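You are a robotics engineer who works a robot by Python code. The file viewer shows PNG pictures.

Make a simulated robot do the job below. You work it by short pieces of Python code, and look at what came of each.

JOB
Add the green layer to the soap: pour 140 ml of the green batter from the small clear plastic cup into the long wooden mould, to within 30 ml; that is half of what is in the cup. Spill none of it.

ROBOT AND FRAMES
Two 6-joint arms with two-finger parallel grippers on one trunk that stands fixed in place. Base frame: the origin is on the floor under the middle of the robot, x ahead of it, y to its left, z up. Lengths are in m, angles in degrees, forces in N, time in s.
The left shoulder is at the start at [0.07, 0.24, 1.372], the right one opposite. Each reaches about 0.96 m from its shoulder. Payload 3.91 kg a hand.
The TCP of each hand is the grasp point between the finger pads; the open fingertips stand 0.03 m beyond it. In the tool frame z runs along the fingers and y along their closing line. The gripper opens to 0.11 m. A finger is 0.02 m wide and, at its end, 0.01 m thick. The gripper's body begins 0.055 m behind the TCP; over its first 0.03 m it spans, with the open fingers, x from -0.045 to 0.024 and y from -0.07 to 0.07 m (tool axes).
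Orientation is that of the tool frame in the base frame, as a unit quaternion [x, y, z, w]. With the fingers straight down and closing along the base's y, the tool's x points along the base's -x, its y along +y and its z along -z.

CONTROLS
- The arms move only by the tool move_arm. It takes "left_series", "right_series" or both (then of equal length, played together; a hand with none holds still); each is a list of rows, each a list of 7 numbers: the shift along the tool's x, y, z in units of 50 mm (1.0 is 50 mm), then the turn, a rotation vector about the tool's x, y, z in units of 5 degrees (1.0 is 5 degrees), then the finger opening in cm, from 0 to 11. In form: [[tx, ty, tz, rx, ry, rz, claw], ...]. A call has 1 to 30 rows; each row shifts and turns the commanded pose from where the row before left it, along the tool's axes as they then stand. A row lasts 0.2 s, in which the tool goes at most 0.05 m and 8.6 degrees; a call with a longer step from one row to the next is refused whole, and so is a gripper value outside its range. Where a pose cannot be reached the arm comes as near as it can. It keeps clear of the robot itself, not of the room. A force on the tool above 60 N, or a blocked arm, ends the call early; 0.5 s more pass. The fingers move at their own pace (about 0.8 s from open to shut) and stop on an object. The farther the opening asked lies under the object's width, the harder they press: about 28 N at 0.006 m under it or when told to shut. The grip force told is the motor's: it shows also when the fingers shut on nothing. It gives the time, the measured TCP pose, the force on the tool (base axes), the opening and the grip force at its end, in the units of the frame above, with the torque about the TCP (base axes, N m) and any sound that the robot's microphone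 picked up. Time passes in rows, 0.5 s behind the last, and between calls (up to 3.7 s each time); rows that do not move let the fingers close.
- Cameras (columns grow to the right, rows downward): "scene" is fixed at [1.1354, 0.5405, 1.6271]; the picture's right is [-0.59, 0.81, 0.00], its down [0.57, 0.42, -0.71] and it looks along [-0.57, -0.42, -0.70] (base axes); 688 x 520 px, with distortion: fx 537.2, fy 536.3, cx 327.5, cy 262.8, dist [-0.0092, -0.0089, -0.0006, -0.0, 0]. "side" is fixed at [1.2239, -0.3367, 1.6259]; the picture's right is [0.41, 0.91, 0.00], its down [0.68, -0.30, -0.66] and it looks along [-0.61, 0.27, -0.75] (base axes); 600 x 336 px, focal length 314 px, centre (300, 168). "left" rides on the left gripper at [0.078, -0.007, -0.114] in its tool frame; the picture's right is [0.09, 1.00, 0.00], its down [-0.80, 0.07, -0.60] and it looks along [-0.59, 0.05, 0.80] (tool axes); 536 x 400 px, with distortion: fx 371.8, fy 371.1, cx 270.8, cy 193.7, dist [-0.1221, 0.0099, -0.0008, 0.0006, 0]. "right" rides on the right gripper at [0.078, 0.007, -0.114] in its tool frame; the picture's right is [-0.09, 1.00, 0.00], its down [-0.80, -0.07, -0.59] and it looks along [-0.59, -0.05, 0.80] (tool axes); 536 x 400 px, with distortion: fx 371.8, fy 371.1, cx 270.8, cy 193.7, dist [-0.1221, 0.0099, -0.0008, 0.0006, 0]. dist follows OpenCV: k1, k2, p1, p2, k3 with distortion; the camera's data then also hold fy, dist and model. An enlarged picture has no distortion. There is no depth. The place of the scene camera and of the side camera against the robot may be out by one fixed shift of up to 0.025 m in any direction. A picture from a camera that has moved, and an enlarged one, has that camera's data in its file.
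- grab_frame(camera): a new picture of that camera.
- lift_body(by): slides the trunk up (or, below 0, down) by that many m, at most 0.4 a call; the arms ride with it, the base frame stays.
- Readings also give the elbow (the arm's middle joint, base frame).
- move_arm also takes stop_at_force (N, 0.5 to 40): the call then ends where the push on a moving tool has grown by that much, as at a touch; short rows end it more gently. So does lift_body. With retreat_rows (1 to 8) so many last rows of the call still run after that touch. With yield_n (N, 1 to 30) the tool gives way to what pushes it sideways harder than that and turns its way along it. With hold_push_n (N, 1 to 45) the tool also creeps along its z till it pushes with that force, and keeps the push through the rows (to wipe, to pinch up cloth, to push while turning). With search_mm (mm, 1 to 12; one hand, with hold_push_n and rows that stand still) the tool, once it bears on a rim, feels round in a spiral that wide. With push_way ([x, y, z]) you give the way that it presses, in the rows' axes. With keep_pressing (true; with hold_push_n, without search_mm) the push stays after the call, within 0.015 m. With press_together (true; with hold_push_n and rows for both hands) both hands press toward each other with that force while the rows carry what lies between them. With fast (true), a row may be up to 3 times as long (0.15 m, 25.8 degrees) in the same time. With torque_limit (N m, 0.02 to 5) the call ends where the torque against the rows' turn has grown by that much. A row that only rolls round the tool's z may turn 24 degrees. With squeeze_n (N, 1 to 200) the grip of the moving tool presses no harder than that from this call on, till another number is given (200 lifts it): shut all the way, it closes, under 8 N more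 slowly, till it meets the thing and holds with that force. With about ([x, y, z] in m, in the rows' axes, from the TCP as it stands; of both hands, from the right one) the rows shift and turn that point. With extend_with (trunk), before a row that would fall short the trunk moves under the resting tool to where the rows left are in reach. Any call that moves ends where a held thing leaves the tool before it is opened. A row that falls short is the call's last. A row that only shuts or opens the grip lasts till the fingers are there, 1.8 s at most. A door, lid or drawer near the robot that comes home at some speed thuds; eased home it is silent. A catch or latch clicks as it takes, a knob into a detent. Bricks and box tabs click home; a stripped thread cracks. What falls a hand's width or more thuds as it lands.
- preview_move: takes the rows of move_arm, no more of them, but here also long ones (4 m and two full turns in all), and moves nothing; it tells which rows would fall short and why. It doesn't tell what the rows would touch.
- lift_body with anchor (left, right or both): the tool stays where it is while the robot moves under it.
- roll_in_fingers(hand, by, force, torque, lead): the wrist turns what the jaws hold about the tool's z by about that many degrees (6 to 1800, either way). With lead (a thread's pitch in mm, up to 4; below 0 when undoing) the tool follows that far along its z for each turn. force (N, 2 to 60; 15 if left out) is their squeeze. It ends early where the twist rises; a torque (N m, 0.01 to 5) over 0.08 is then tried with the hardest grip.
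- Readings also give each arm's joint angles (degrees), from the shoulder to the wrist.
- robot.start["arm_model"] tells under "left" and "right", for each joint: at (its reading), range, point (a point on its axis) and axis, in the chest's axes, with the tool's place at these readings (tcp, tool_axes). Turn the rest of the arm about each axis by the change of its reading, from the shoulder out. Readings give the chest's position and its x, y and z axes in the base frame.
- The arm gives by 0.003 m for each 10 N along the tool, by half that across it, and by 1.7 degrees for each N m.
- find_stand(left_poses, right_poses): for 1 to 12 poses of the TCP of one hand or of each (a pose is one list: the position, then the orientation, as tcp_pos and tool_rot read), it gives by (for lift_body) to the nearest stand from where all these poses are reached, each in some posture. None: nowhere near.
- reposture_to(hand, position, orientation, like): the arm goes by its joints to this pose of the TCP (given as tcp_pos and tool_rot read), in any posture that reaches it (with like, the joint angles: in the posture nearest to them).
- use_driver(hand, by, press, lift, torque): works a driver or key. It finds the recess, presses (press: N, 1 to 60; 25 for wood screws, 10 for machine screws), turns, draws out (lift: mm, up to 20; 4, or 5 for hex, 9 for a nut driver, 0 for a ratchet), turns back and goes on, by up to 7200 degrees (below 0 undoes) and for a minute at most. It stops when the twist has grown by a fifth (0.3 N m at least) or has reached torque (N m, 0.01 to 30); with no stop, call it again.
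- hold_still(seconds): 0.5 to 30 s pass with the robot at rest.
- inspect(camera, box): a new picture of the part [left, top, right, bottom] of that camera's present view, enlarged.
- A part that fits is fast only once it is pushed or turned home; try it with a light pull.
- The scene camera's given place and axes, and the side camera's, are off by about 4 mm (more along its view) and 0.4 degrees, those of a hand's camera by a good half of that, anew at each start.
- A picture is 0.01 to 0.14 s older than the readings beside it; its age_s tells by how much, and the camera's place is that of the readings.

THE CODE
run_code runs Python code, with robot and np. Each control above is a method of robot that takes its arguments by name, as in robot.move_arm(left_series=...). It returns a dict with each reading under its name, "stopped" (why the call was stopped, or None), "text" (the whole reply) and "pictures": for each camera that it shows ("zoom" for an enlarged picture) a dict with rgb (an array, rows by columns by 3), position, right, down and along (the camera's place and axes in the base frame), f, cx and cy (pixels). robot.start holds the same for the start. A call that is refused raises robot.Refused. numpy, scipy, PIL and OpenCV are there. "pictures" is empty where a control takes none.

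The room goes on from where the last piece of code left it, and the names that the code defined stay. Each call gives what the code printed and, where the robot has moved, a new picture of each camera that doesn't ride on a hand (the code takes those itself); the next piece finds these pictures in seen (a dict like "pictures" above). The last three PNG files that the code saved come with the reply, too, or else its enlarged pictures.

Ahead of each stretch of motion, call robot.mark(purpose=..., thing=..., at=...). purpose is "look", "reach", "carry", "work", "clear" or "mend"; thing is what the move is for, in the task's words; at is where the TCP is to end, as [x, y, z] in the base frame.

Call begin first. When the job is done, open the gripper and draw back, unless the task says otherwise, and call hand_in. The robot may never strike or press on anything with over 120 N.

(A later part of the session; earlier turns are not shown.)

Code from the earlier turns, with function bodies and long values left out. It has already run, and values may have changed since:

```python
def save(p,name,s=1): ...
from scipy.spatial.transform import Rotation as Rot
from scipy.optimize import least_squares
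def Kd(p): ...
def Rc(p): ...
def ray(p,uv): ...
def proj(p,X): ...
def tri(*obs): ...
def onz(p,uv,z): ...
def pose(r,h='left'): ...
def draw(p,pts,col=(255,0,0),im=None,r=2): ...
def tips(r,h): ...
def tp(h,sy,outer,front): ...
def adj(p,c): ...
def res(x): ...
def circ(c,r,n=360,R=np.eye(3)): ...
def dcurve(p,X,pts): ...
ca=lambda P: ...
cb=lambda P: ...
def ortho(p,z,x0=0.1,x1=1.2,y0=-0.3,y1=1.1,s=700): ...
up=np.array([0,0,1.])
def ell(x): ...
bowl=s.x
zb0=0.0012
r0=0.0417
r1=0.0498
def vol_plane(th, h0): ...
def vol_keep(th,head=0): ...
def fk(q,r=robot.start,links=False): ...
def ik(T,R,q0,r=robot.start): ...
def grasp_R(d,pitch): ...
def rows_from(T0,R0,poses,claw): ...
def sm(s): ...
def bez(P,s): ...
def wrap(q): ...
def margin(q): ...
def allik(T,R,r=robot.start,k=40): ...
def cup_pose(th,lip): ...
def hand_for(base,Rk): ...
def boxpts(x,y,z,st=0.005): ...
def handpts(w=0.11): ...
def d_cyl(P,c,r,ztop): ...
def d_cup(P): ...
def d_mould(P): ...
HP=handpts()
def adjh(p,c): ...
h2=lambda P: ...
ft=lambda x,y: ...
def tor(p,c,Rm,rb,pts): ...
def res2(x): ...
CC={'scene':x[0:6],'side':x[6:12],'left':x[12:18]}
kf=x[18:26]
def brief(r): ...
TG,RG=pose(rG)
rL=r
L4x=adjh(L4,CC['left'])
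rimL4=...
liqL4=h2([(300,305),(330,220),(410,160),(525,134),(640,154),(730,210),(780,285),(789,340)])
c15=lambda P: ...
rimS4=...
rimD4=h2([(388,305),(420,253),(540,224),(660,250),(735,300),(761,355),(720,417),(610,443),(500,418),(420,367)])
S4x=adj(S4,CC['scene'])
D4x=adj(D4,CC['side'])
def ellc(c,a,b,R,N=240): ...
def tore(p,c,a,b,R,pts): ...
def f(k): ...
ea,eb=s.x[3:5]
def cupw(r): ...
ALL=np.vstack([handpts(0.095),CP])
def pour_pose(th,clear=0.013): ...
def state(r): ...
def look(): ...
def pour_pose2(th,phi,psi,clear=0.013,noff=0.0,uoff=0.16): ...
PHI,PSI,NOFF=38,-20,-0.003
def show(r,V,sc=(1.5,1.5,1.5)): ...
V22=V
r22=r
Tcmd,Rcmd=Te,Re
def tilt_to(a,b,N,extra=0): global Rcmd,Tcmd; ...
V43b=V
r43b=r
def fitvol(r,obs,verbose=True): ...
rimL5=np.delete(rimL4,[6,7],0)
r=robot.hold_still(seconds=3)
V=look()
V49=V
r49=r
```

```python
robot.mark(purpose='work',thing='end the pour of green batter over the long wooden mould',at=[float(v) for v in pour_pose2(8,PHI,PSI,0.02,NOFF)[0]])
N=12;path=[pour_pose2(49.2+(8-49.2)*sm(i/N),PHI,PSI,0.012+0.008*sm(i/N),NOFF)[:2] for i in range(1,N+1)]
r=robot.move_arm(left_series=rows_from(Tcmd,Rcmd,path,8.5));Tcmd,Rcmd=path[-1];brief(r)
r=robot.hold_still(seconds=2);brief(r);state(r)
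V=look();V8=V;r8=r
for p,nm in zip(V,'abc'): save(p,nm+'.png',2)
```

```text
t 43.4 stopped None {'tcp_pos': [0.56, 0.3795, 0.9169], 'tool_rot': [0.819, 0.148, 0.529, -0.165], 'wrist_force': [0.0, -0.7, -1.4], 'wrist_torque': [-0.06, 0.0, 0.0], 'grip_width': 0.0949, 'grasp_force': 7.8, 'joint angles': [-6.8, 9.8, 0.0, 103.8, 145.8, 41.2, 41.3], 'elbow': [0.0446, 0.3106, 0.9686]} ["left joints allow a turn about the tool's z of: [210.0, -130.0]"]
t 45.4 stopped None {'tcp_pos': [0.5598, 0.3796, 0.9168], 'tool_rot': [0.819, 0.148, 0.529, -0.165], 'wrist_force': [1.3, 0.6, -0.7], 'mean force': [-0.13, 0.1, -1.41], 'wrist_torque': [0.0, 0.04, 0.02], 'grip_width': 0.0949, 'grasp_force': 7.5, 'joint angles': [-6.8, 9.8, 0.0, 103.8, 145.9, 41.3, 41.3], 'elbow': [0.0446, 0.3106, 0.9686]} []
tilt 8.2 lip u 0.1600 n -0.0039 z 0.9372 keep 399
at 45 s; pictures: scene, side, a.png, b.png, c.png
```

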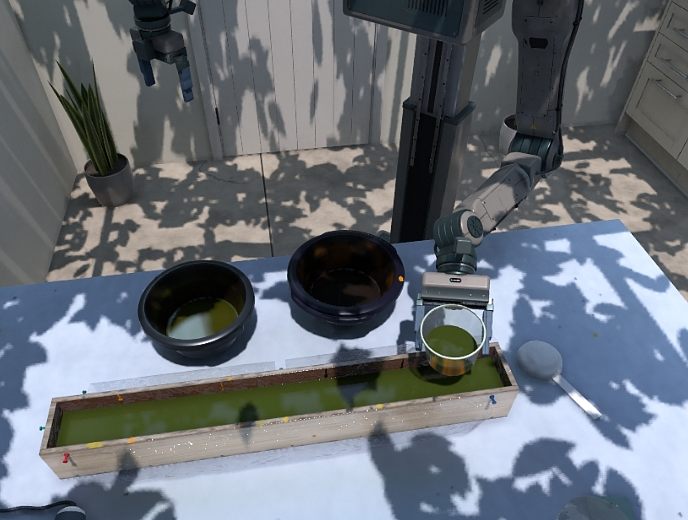

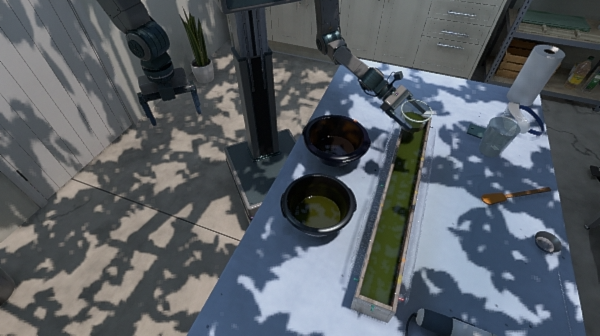

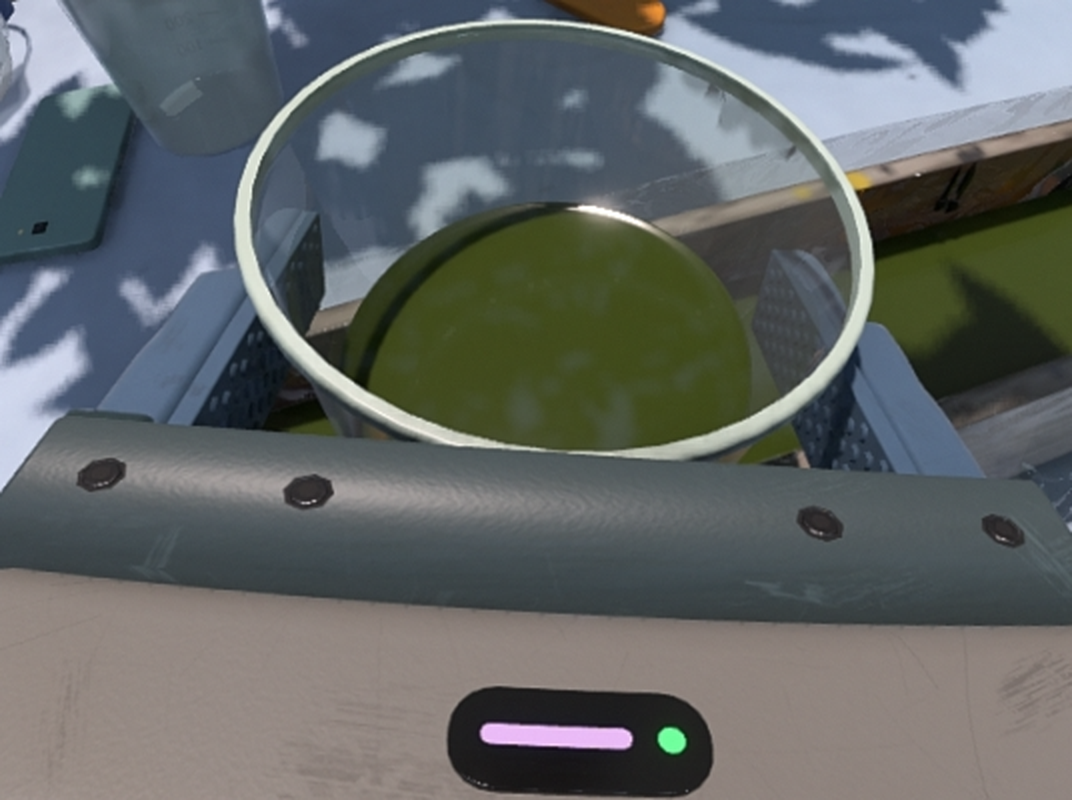

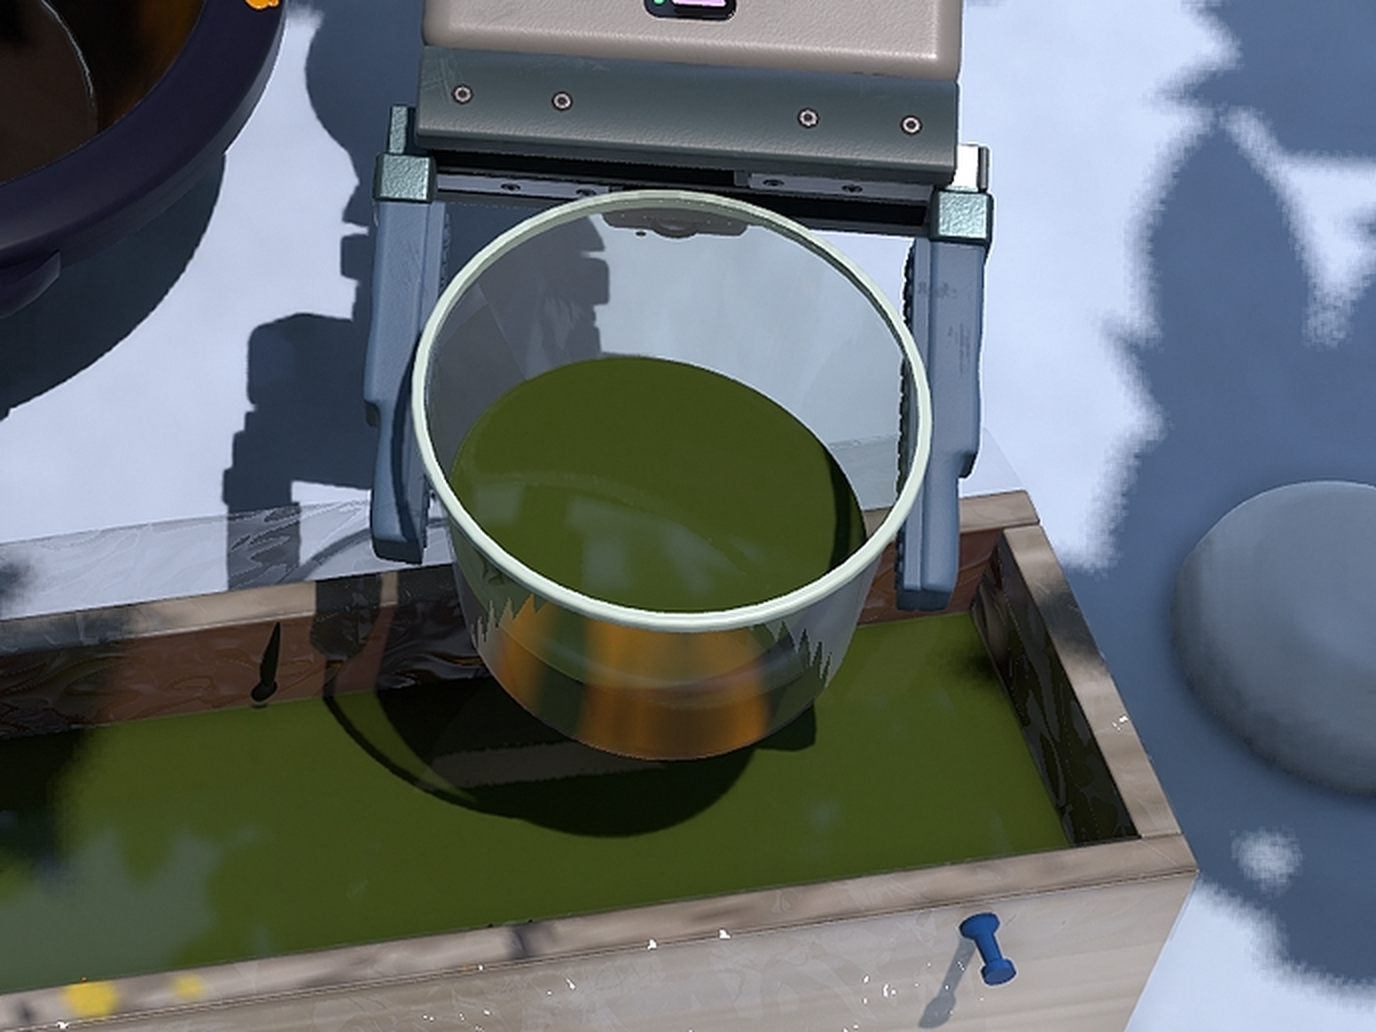

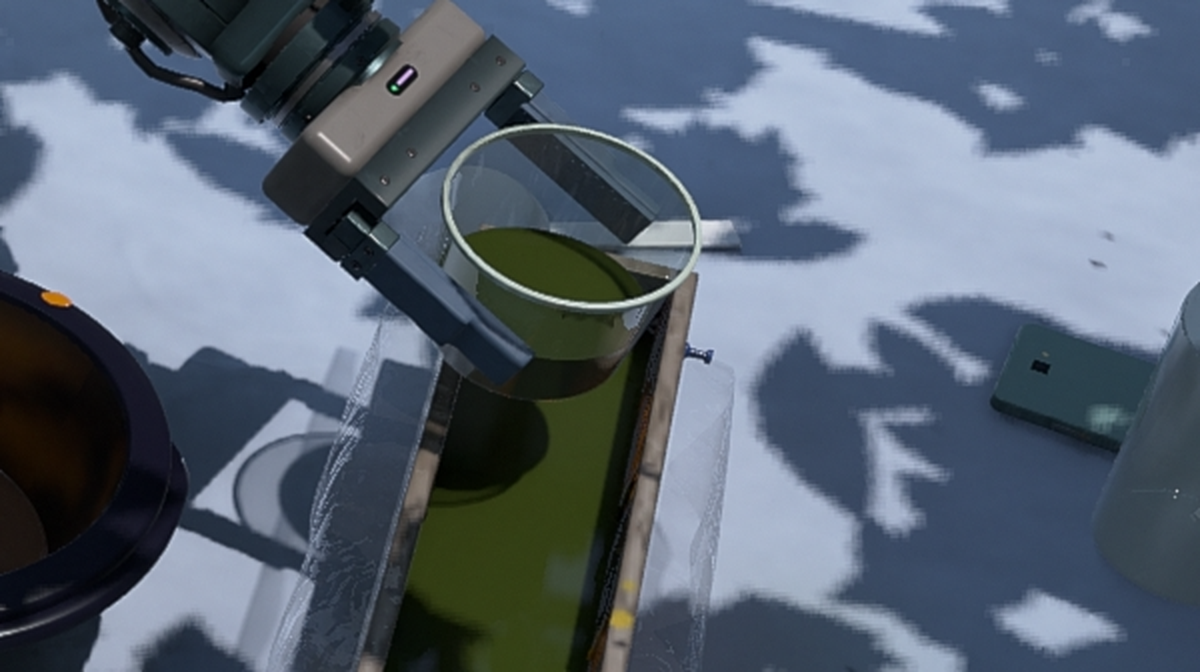

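```python
fitvol(r8,[(V8[0],rimL4,h2([(352,325),(390,265),(460,219),(540,202),(620,212),(690,250),(735,305),(752,370)])),
 (V8[1],h2([(411,395),(440,295),(530,217),(660,189),(790,218),(890,300),(932,420),(900,535),(810,604),(680,632),(550,603),(450,515)]),h2([(462,445),(520,380),(620,353),(720,372),(810,432),(858,505),(680,690)])),
 (V8[2],h2([(442,200),(470,147),(550,123),(640,147),(690,195),(702,240),(670,295),(595,313),(510,292),(458,245)]),h2([(475,232),(520,227),(580,242),(630,272),(570,360)]))]);
Tn,Rn=pose(r8);Tset=TG+up*0.008
rv=Rot.from_matrix(RG@Rn.T).as_rotvec();N=22;path=[]
for i in range(1,N+1):
    s=sm(i/N);T=bez([Tn,Tn+up*0.02+(Tset-Tn)*[0.3,0.3,0],Tset+up*0.16+(Tn-Tset)*[0.1,0.1,0],Tset+up*0.13,Tset],s)
    R=Rot.from_rotvec(rv*sm(i/N/0.65)).as_matrix()@Rn;path.append((T,R));P=T+ALL@R.T
    print(i,T,round(d_mould(P),3),round(d_cyl(P,bowl,0.13,0.865),3),round(d_cyl(P,np.array([.396,.5116]),0.044,0.772),3))
print(robot.preview_move(left_series=rows_from(Tn,Rn,path,8.5))['text'])
```

```text
tilt 8.9 h0 0.0249 head -0.0369 vol 139 rms 0.6
  tilt 8.9 h0 0.0254 head -0.0364 vol 142 rms 2.5
  tilt 8.9 h0 0.0234 head -0.0384 vol 130 rms 0.5
1 [0.5584 0.3799 0.9173] 0.023 0.065 0.165
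2 [0.5544 0.3807 0.9187] 0.024 0.066 0.164
3 [0.5477 0.3821 0.921 ] 0.027 0.067 0.161
4 [0.5382 0.3841 0.9242] 0.031 0.07 0.157
5 [0.526  0.3867 0.928 ] 0.035 0.074 0.152
6 [0.5113 0.3898 0.9322] 0.04 0.079 0.148
7 [0.4947 0.3932 0.9364] 0.045 0.085 0.143
8 [0.4769 0.397  0.94  ] 0.049 0.091 0.14
9 [0.4588 0.4007 0.9424] 0.052 0.098 0.137
10 [0.4412 0.4044 0.9428] 0.054 0.104 0.134
11 [0.4251 0.4078 0.9408] 0.052 0.109 0.13
12 [0.411  0.4108 0.9358] 0.05 0.111 0.124
13 [0.3994 0.4132 0.9277] 0.047 0.112 0.115
14 [0.3903 0.4151 0.9163] 0.044 0.11 0.104
15 [0.3837 0.4165 0.9021] 0.042 0.107 0.09
16 [0.3793 0.4174 0.8858] 0.044 0.103 0.073
17 [0.3765 0.418  0.8682] 0.044 0.101 0.056
18 [0.375  0.4183 0.8508] 0.044 0.101 0.038
19 [0.3743 0.4184 0.8347] 0.041 0.101 0.022
20 [0.3741 0.4185 0.8217] 0.038 0.102 0.009
21 [0.374  0.4185 0.813 ] 0.038 0.102 0.002
22 [0.374  0.4185 0.8099] 0.038 0.102 0.002
every row is in reach
at 45 s; pictures: scene, side
```

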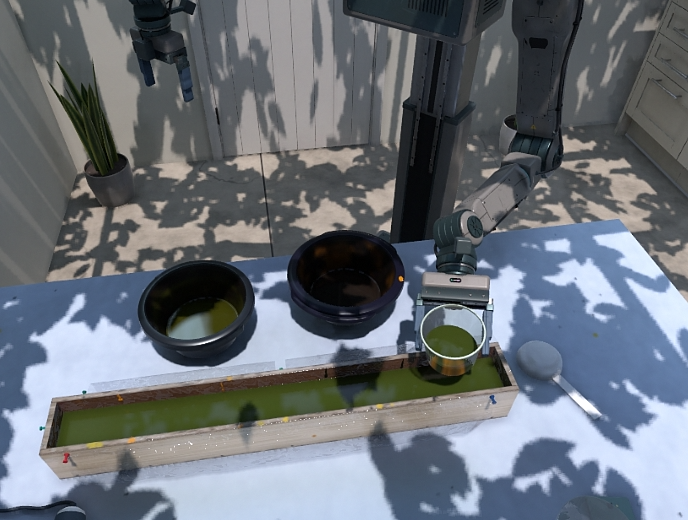

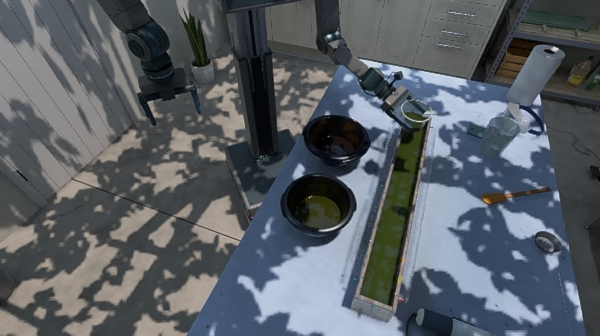

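```python
Tput=TG+np.array([-0.0015,-0.008,0]);Tset=Tput+up*0.008;path=[]
for i in range(1,N+1):
    s=sm(i/N);T=bez([Tn,Tn+up*0.02+(Tset-Tn)*[0.3,0.3,0],Tset+up*0.16+(Tn-Tset)*[0.1,0.1,0],Tset+up*0.13,Tset],s)
    path.append((T,Rot.from_rotvec(rv*sm(i/N/0.65)).as_matrix()@Rn))
robot.mark(purpose='carry',thing='small clear plastic cup, back to its place',at=[float(v) for v in Tput])
r=robot.move_arm(left_series=rows_from(Tn,Rn,path,8.5));brief(r)
T2,R2=pose(r);dzz=T2[2]-(Tput[2]-0.002);print(dzz)
r=robot.move_arm(left_series=rows_from(T2,R2,[(T2-up*dzz*i/7,R2) for i in range(1,8)],8.5),stop_at_force=2.5);brief(r);rS=r
save(robot.grab_frame(camera='left')['pictures']['left'],'a.png',1.5)
save(robot.inspect(camera='scene',box=[445,255,585,360])['pictures']['zoom'],'b.png',1.5)
save(robot.inspect(camera='side',box=[340,76,425,131])['pictures']['zoom'],'c.png',1.5)
```

```text
t 50.1 stopped None {'tcp_pos': [0.374, 0.4105, 0.8089], 'tool_rot': [0.749, 0.307, 0.544, -0.223], 'wrist_force': [0.4, -0.4, -1.9], 'wrist_torque': [-0.02, 0.02, -0.01], 'grip_width': 0.0949, 'grasp_force': 8.1, 'joint angles': [-26.5, 6.6, 0.0, 98.8, 103.8, 43.4, 97.2], 'elbow': [-0.0942, 0.2846, 0.9972]} ["left joints allow a turn about the tool's z of: [270.0, -70.0]"]
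0.009000000000000008
t 52.1 stopped stopped in row 7 (left hand): the force on the tool changed by as much as was asked; the commanded pose now lies on the row's line, as far along as the tool got {'tcp_pos': [0.3722, 0.4098, 0.8034], 'tool_rot': [0.748, 0.308, 0.544, -0.224], 'wrist_force': [0.2, -0.2, 0.1], 'wrist_torque': [0.02, -0.04, -0.06], 'grip_width': 0.095, 'grasp_force': 7.7, 'joint angles': [-26.3, 6.5, 0.0, 97.5, 102.6, 43.1, 98.8], 'elbow': [-0.0934, 0.2842, 0.9974]} ["left joints allow a turn about the tool's z of: [270.0, -70.0]", "stopped in row 7 (left hand): the force on the tool changed by as much as was asked; the commanded pose now lies on the row's line, as far along as the tool got"]
at 52 s; pictures: scene, side, a.png, b.png, c.png
```

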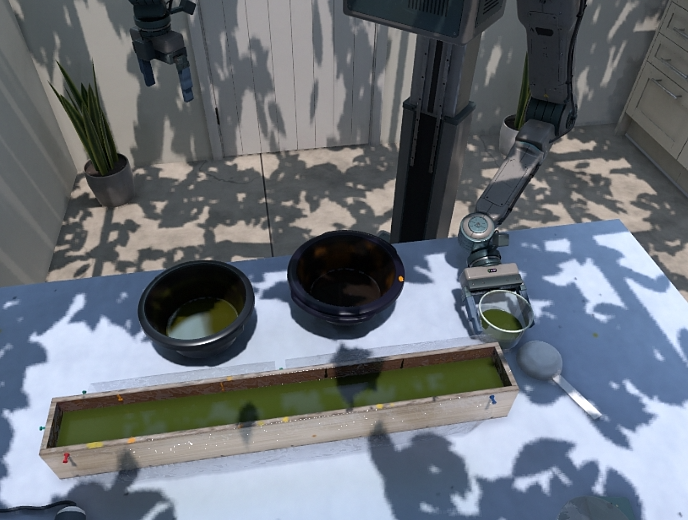

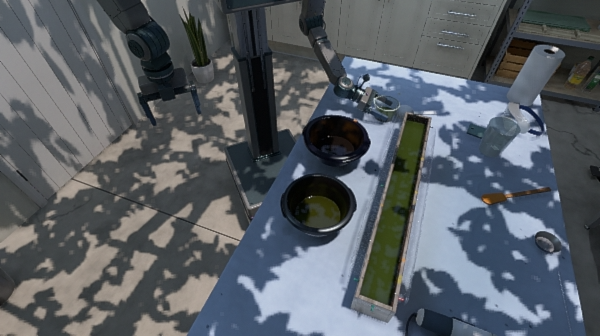

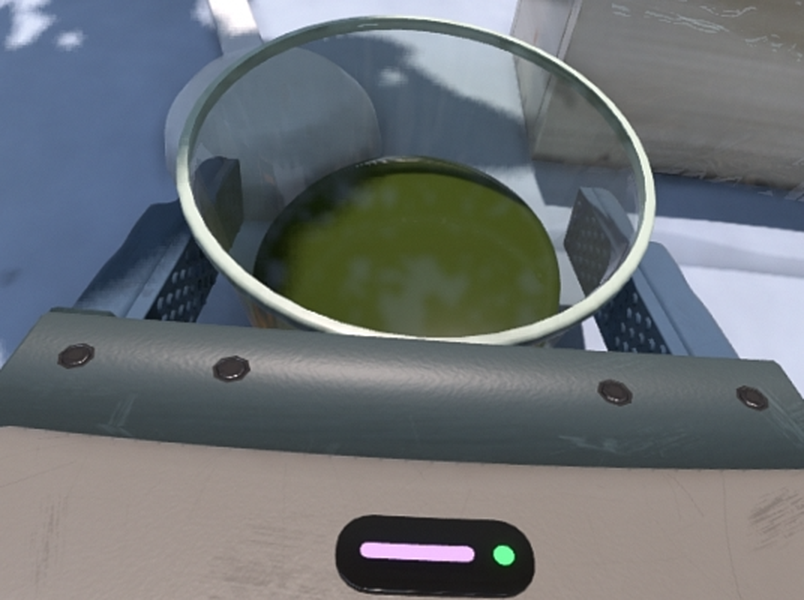

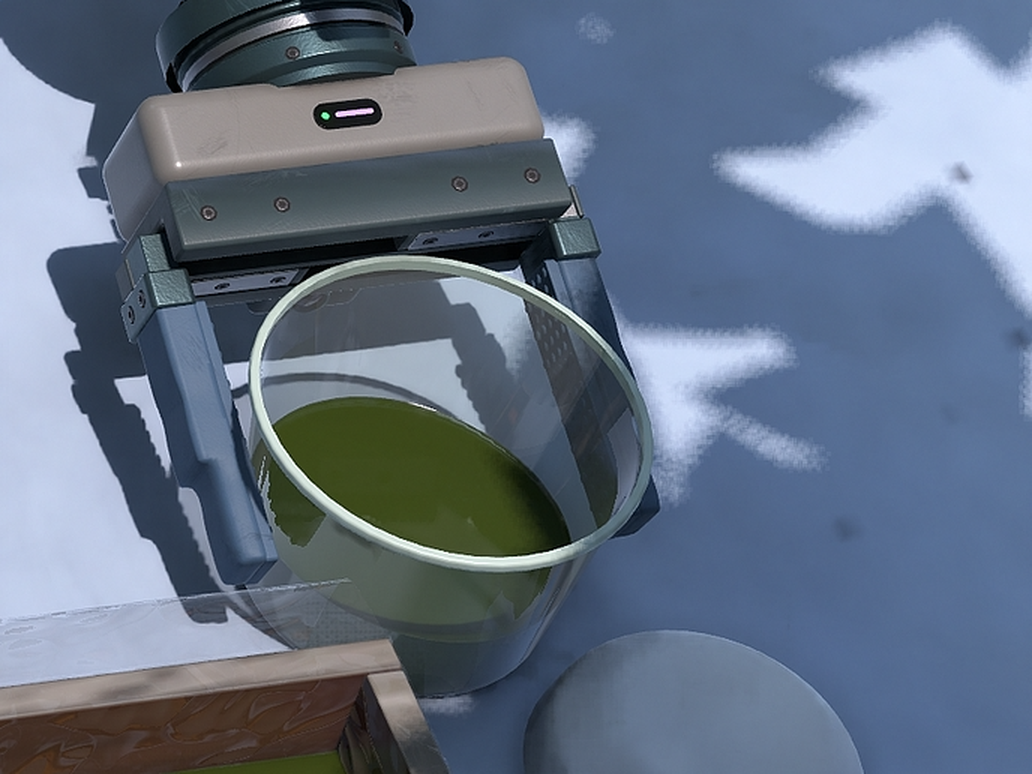

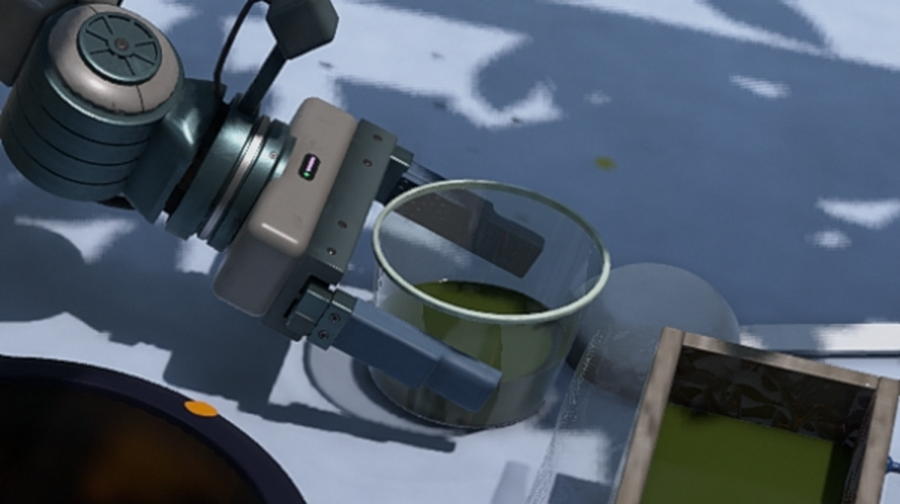

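```python
T2,R2=pose(rS);Tout=T2-R2[:,2]*0.125+up*0.075
N=12;path=[(T2,R2)]+[(bez([T2,T2-R2[:,2]*0.06,T2-R2[:,2]*0.11,Tout],sm(i/N)),R2) for i in range(1,N+1)]
cup=cupw(rS)[0];print(cup,np.round([d_cup(T+HP@R.T) for T,R in path],4))
rows=rows_from(T2,R2,path,11)
pv=robot.preview_move(left_series=rows)['text'];print(pv);assert 'every row' in pv
robot.mark(purpose='clear',thing='small clear plastic cup',at=[float(v) for v in Tout])
r=robot.move_arm(left_series=rows[:1]+rows);brief(r)
Sf=robot.inspect(camera='scene',box=[465,280,555,365])['pictures']['zoom'];Df=robot.inspect(camera='side',box=[360,90,415,125])['pictures']['zoom']
save(Sf,'a.png',2);save(Df,'b.png',2)
save(robot.inspect(camera='scene',box=[330,290,570,470])['pictures']['zoom'],'c.png',2)
```

```text
[0.3809 0.4157 0.7629] [0.0049 0.0049 0.0049 0.0049 0.0079 0.0126 0.0231 0.037  0.0505 0.0643 0.0774 0.0872 0.091 ]
every row is in reach
t 55.9 stopped None {'tcp_pos': [0.2869, 0.3262, 0.916], 'tool_rot': [0.748, 0.308, 0.543, -0.224], 'wrist_force': [-0.7, -0.1, -0.4], 'wrist_torque': [-0.01, 0.0, 0.02], 'grip_width': 0.11, 'grasp_force': 0.0, 'joint angles': [-43.1, -9.8, 0.0, 122.6, 98.2, 38.7, 84.8], 'elbow': [-0.1893, 0.1691, 1.0652]} ["left joints allow a turn about the tool's z of: [250.0, -80.0]"]
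at 56 s; pictures: scene, side, a.png, b.png, c.png
```

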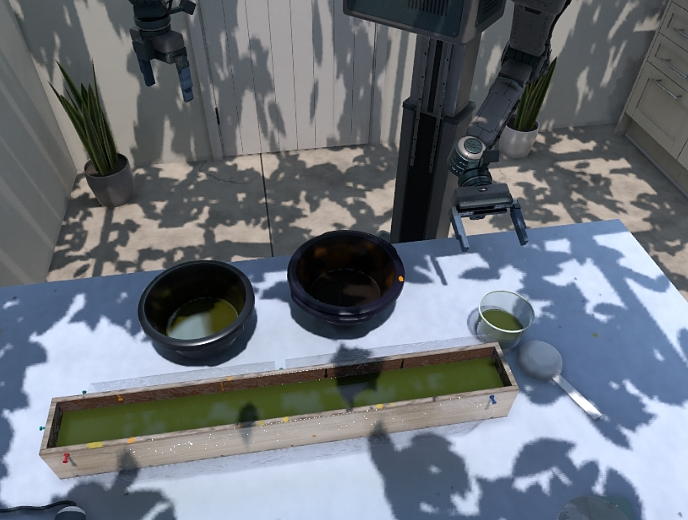

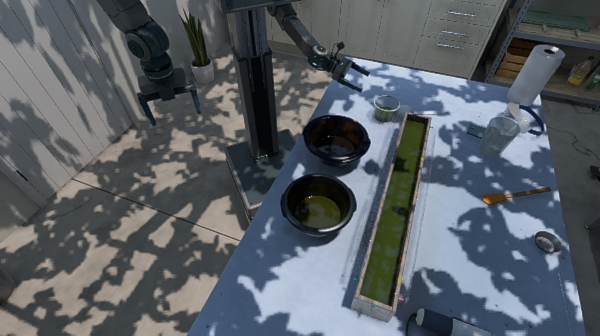

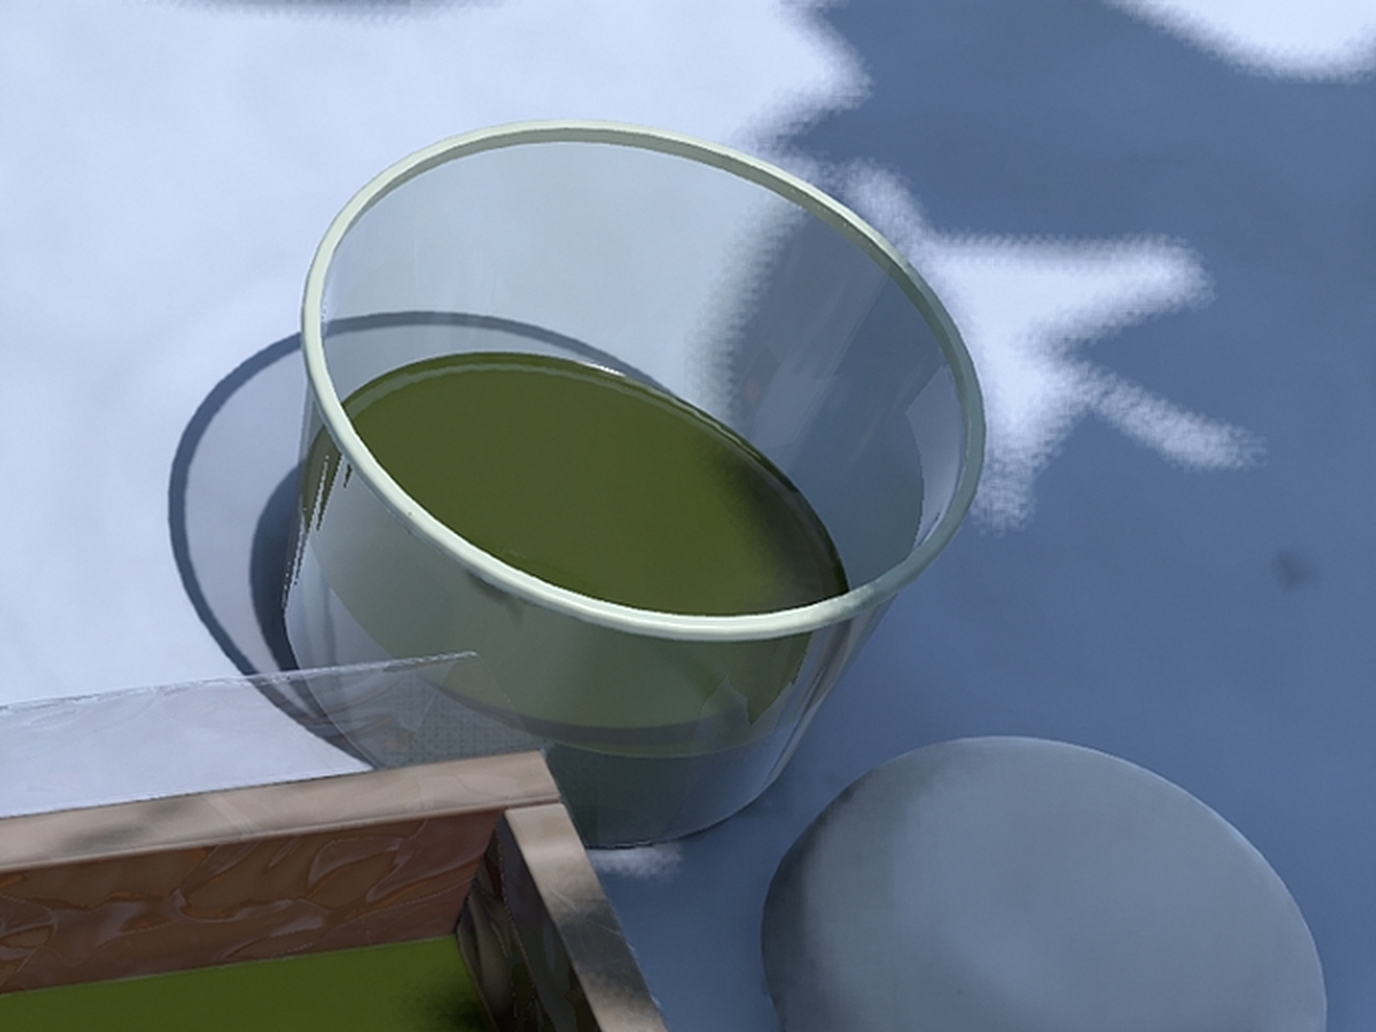

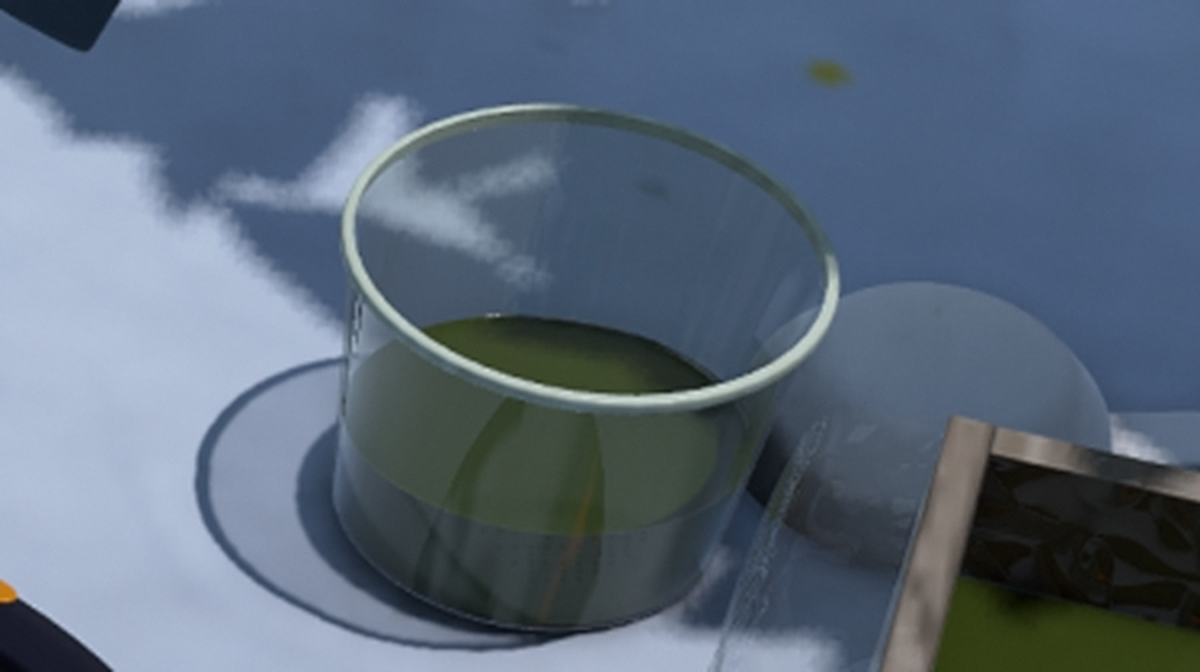

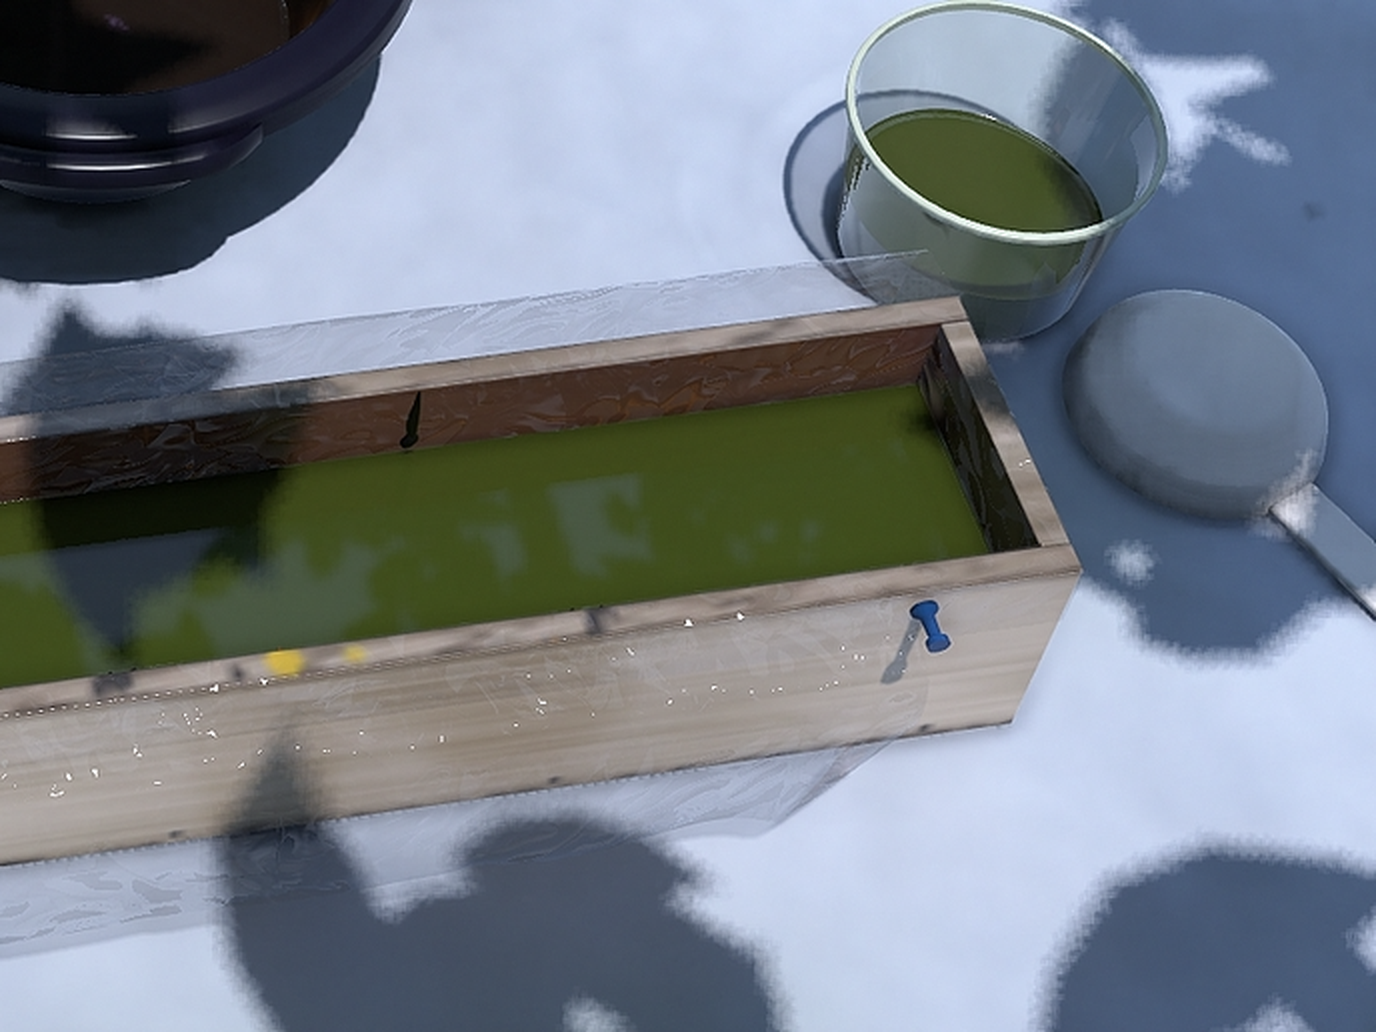

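```python
Sa=adj(Sf,CC['scene']);Da=adj(Df,CC['side'])
ri1=h2([(301,325),(330,225),(420,150),(570,119),(740,150),(880,232),(965,340),(986,440),(950,540),(860,610),(720,641),(570,620),(420,535),(330,425)])
li1=h2([(360,388),(420,360),(500,351),(600,365),(700,408),(790,480),(840,560),(670,757),(560,745)])
ri2=h2([(341,230),(385,152),(540,102),(700,138),(800,207),(840,285),(790,367),(640,413),(490,388),(380,315)])
li2=h2([(440,323),(510,314),(600,326),(690,360),(580,535),(470,519),(670,520)])
def f(k): return np.concatenate([np.r_[tor(p,k[:3],0.0513,0.0018,ri),dcurve(p,circ([k[0],k[1],k[3]],k[4]),li)/p['f']] for p,ri,li in[(Sa,ri1,li1),(Da,ri2,li2)]])*1000
s=least_squares(f,[0.38,0.417,0.83,0.786,0.044]);k=s.x;print(k,np.abs(s.fun).max())
print('start',vol_plane(0,0.0697-(kf[2]-kf[4])),'left',vol_plane(0,0.0697-(k[2]-k[3])),'moved',np.linalg.norm(k[:2]-kf[:2]))
```

```text
[0.3789 0.4174 0.8306 0.7853 0.0418] 2.1768766612384964
start 279.8529497780882 left 135.19334786748752 moved 0.009472751430060095
at 56 s; pictures: none, as the robot has not moved
```

Request:
hand_in()

```text
Handed in.
```

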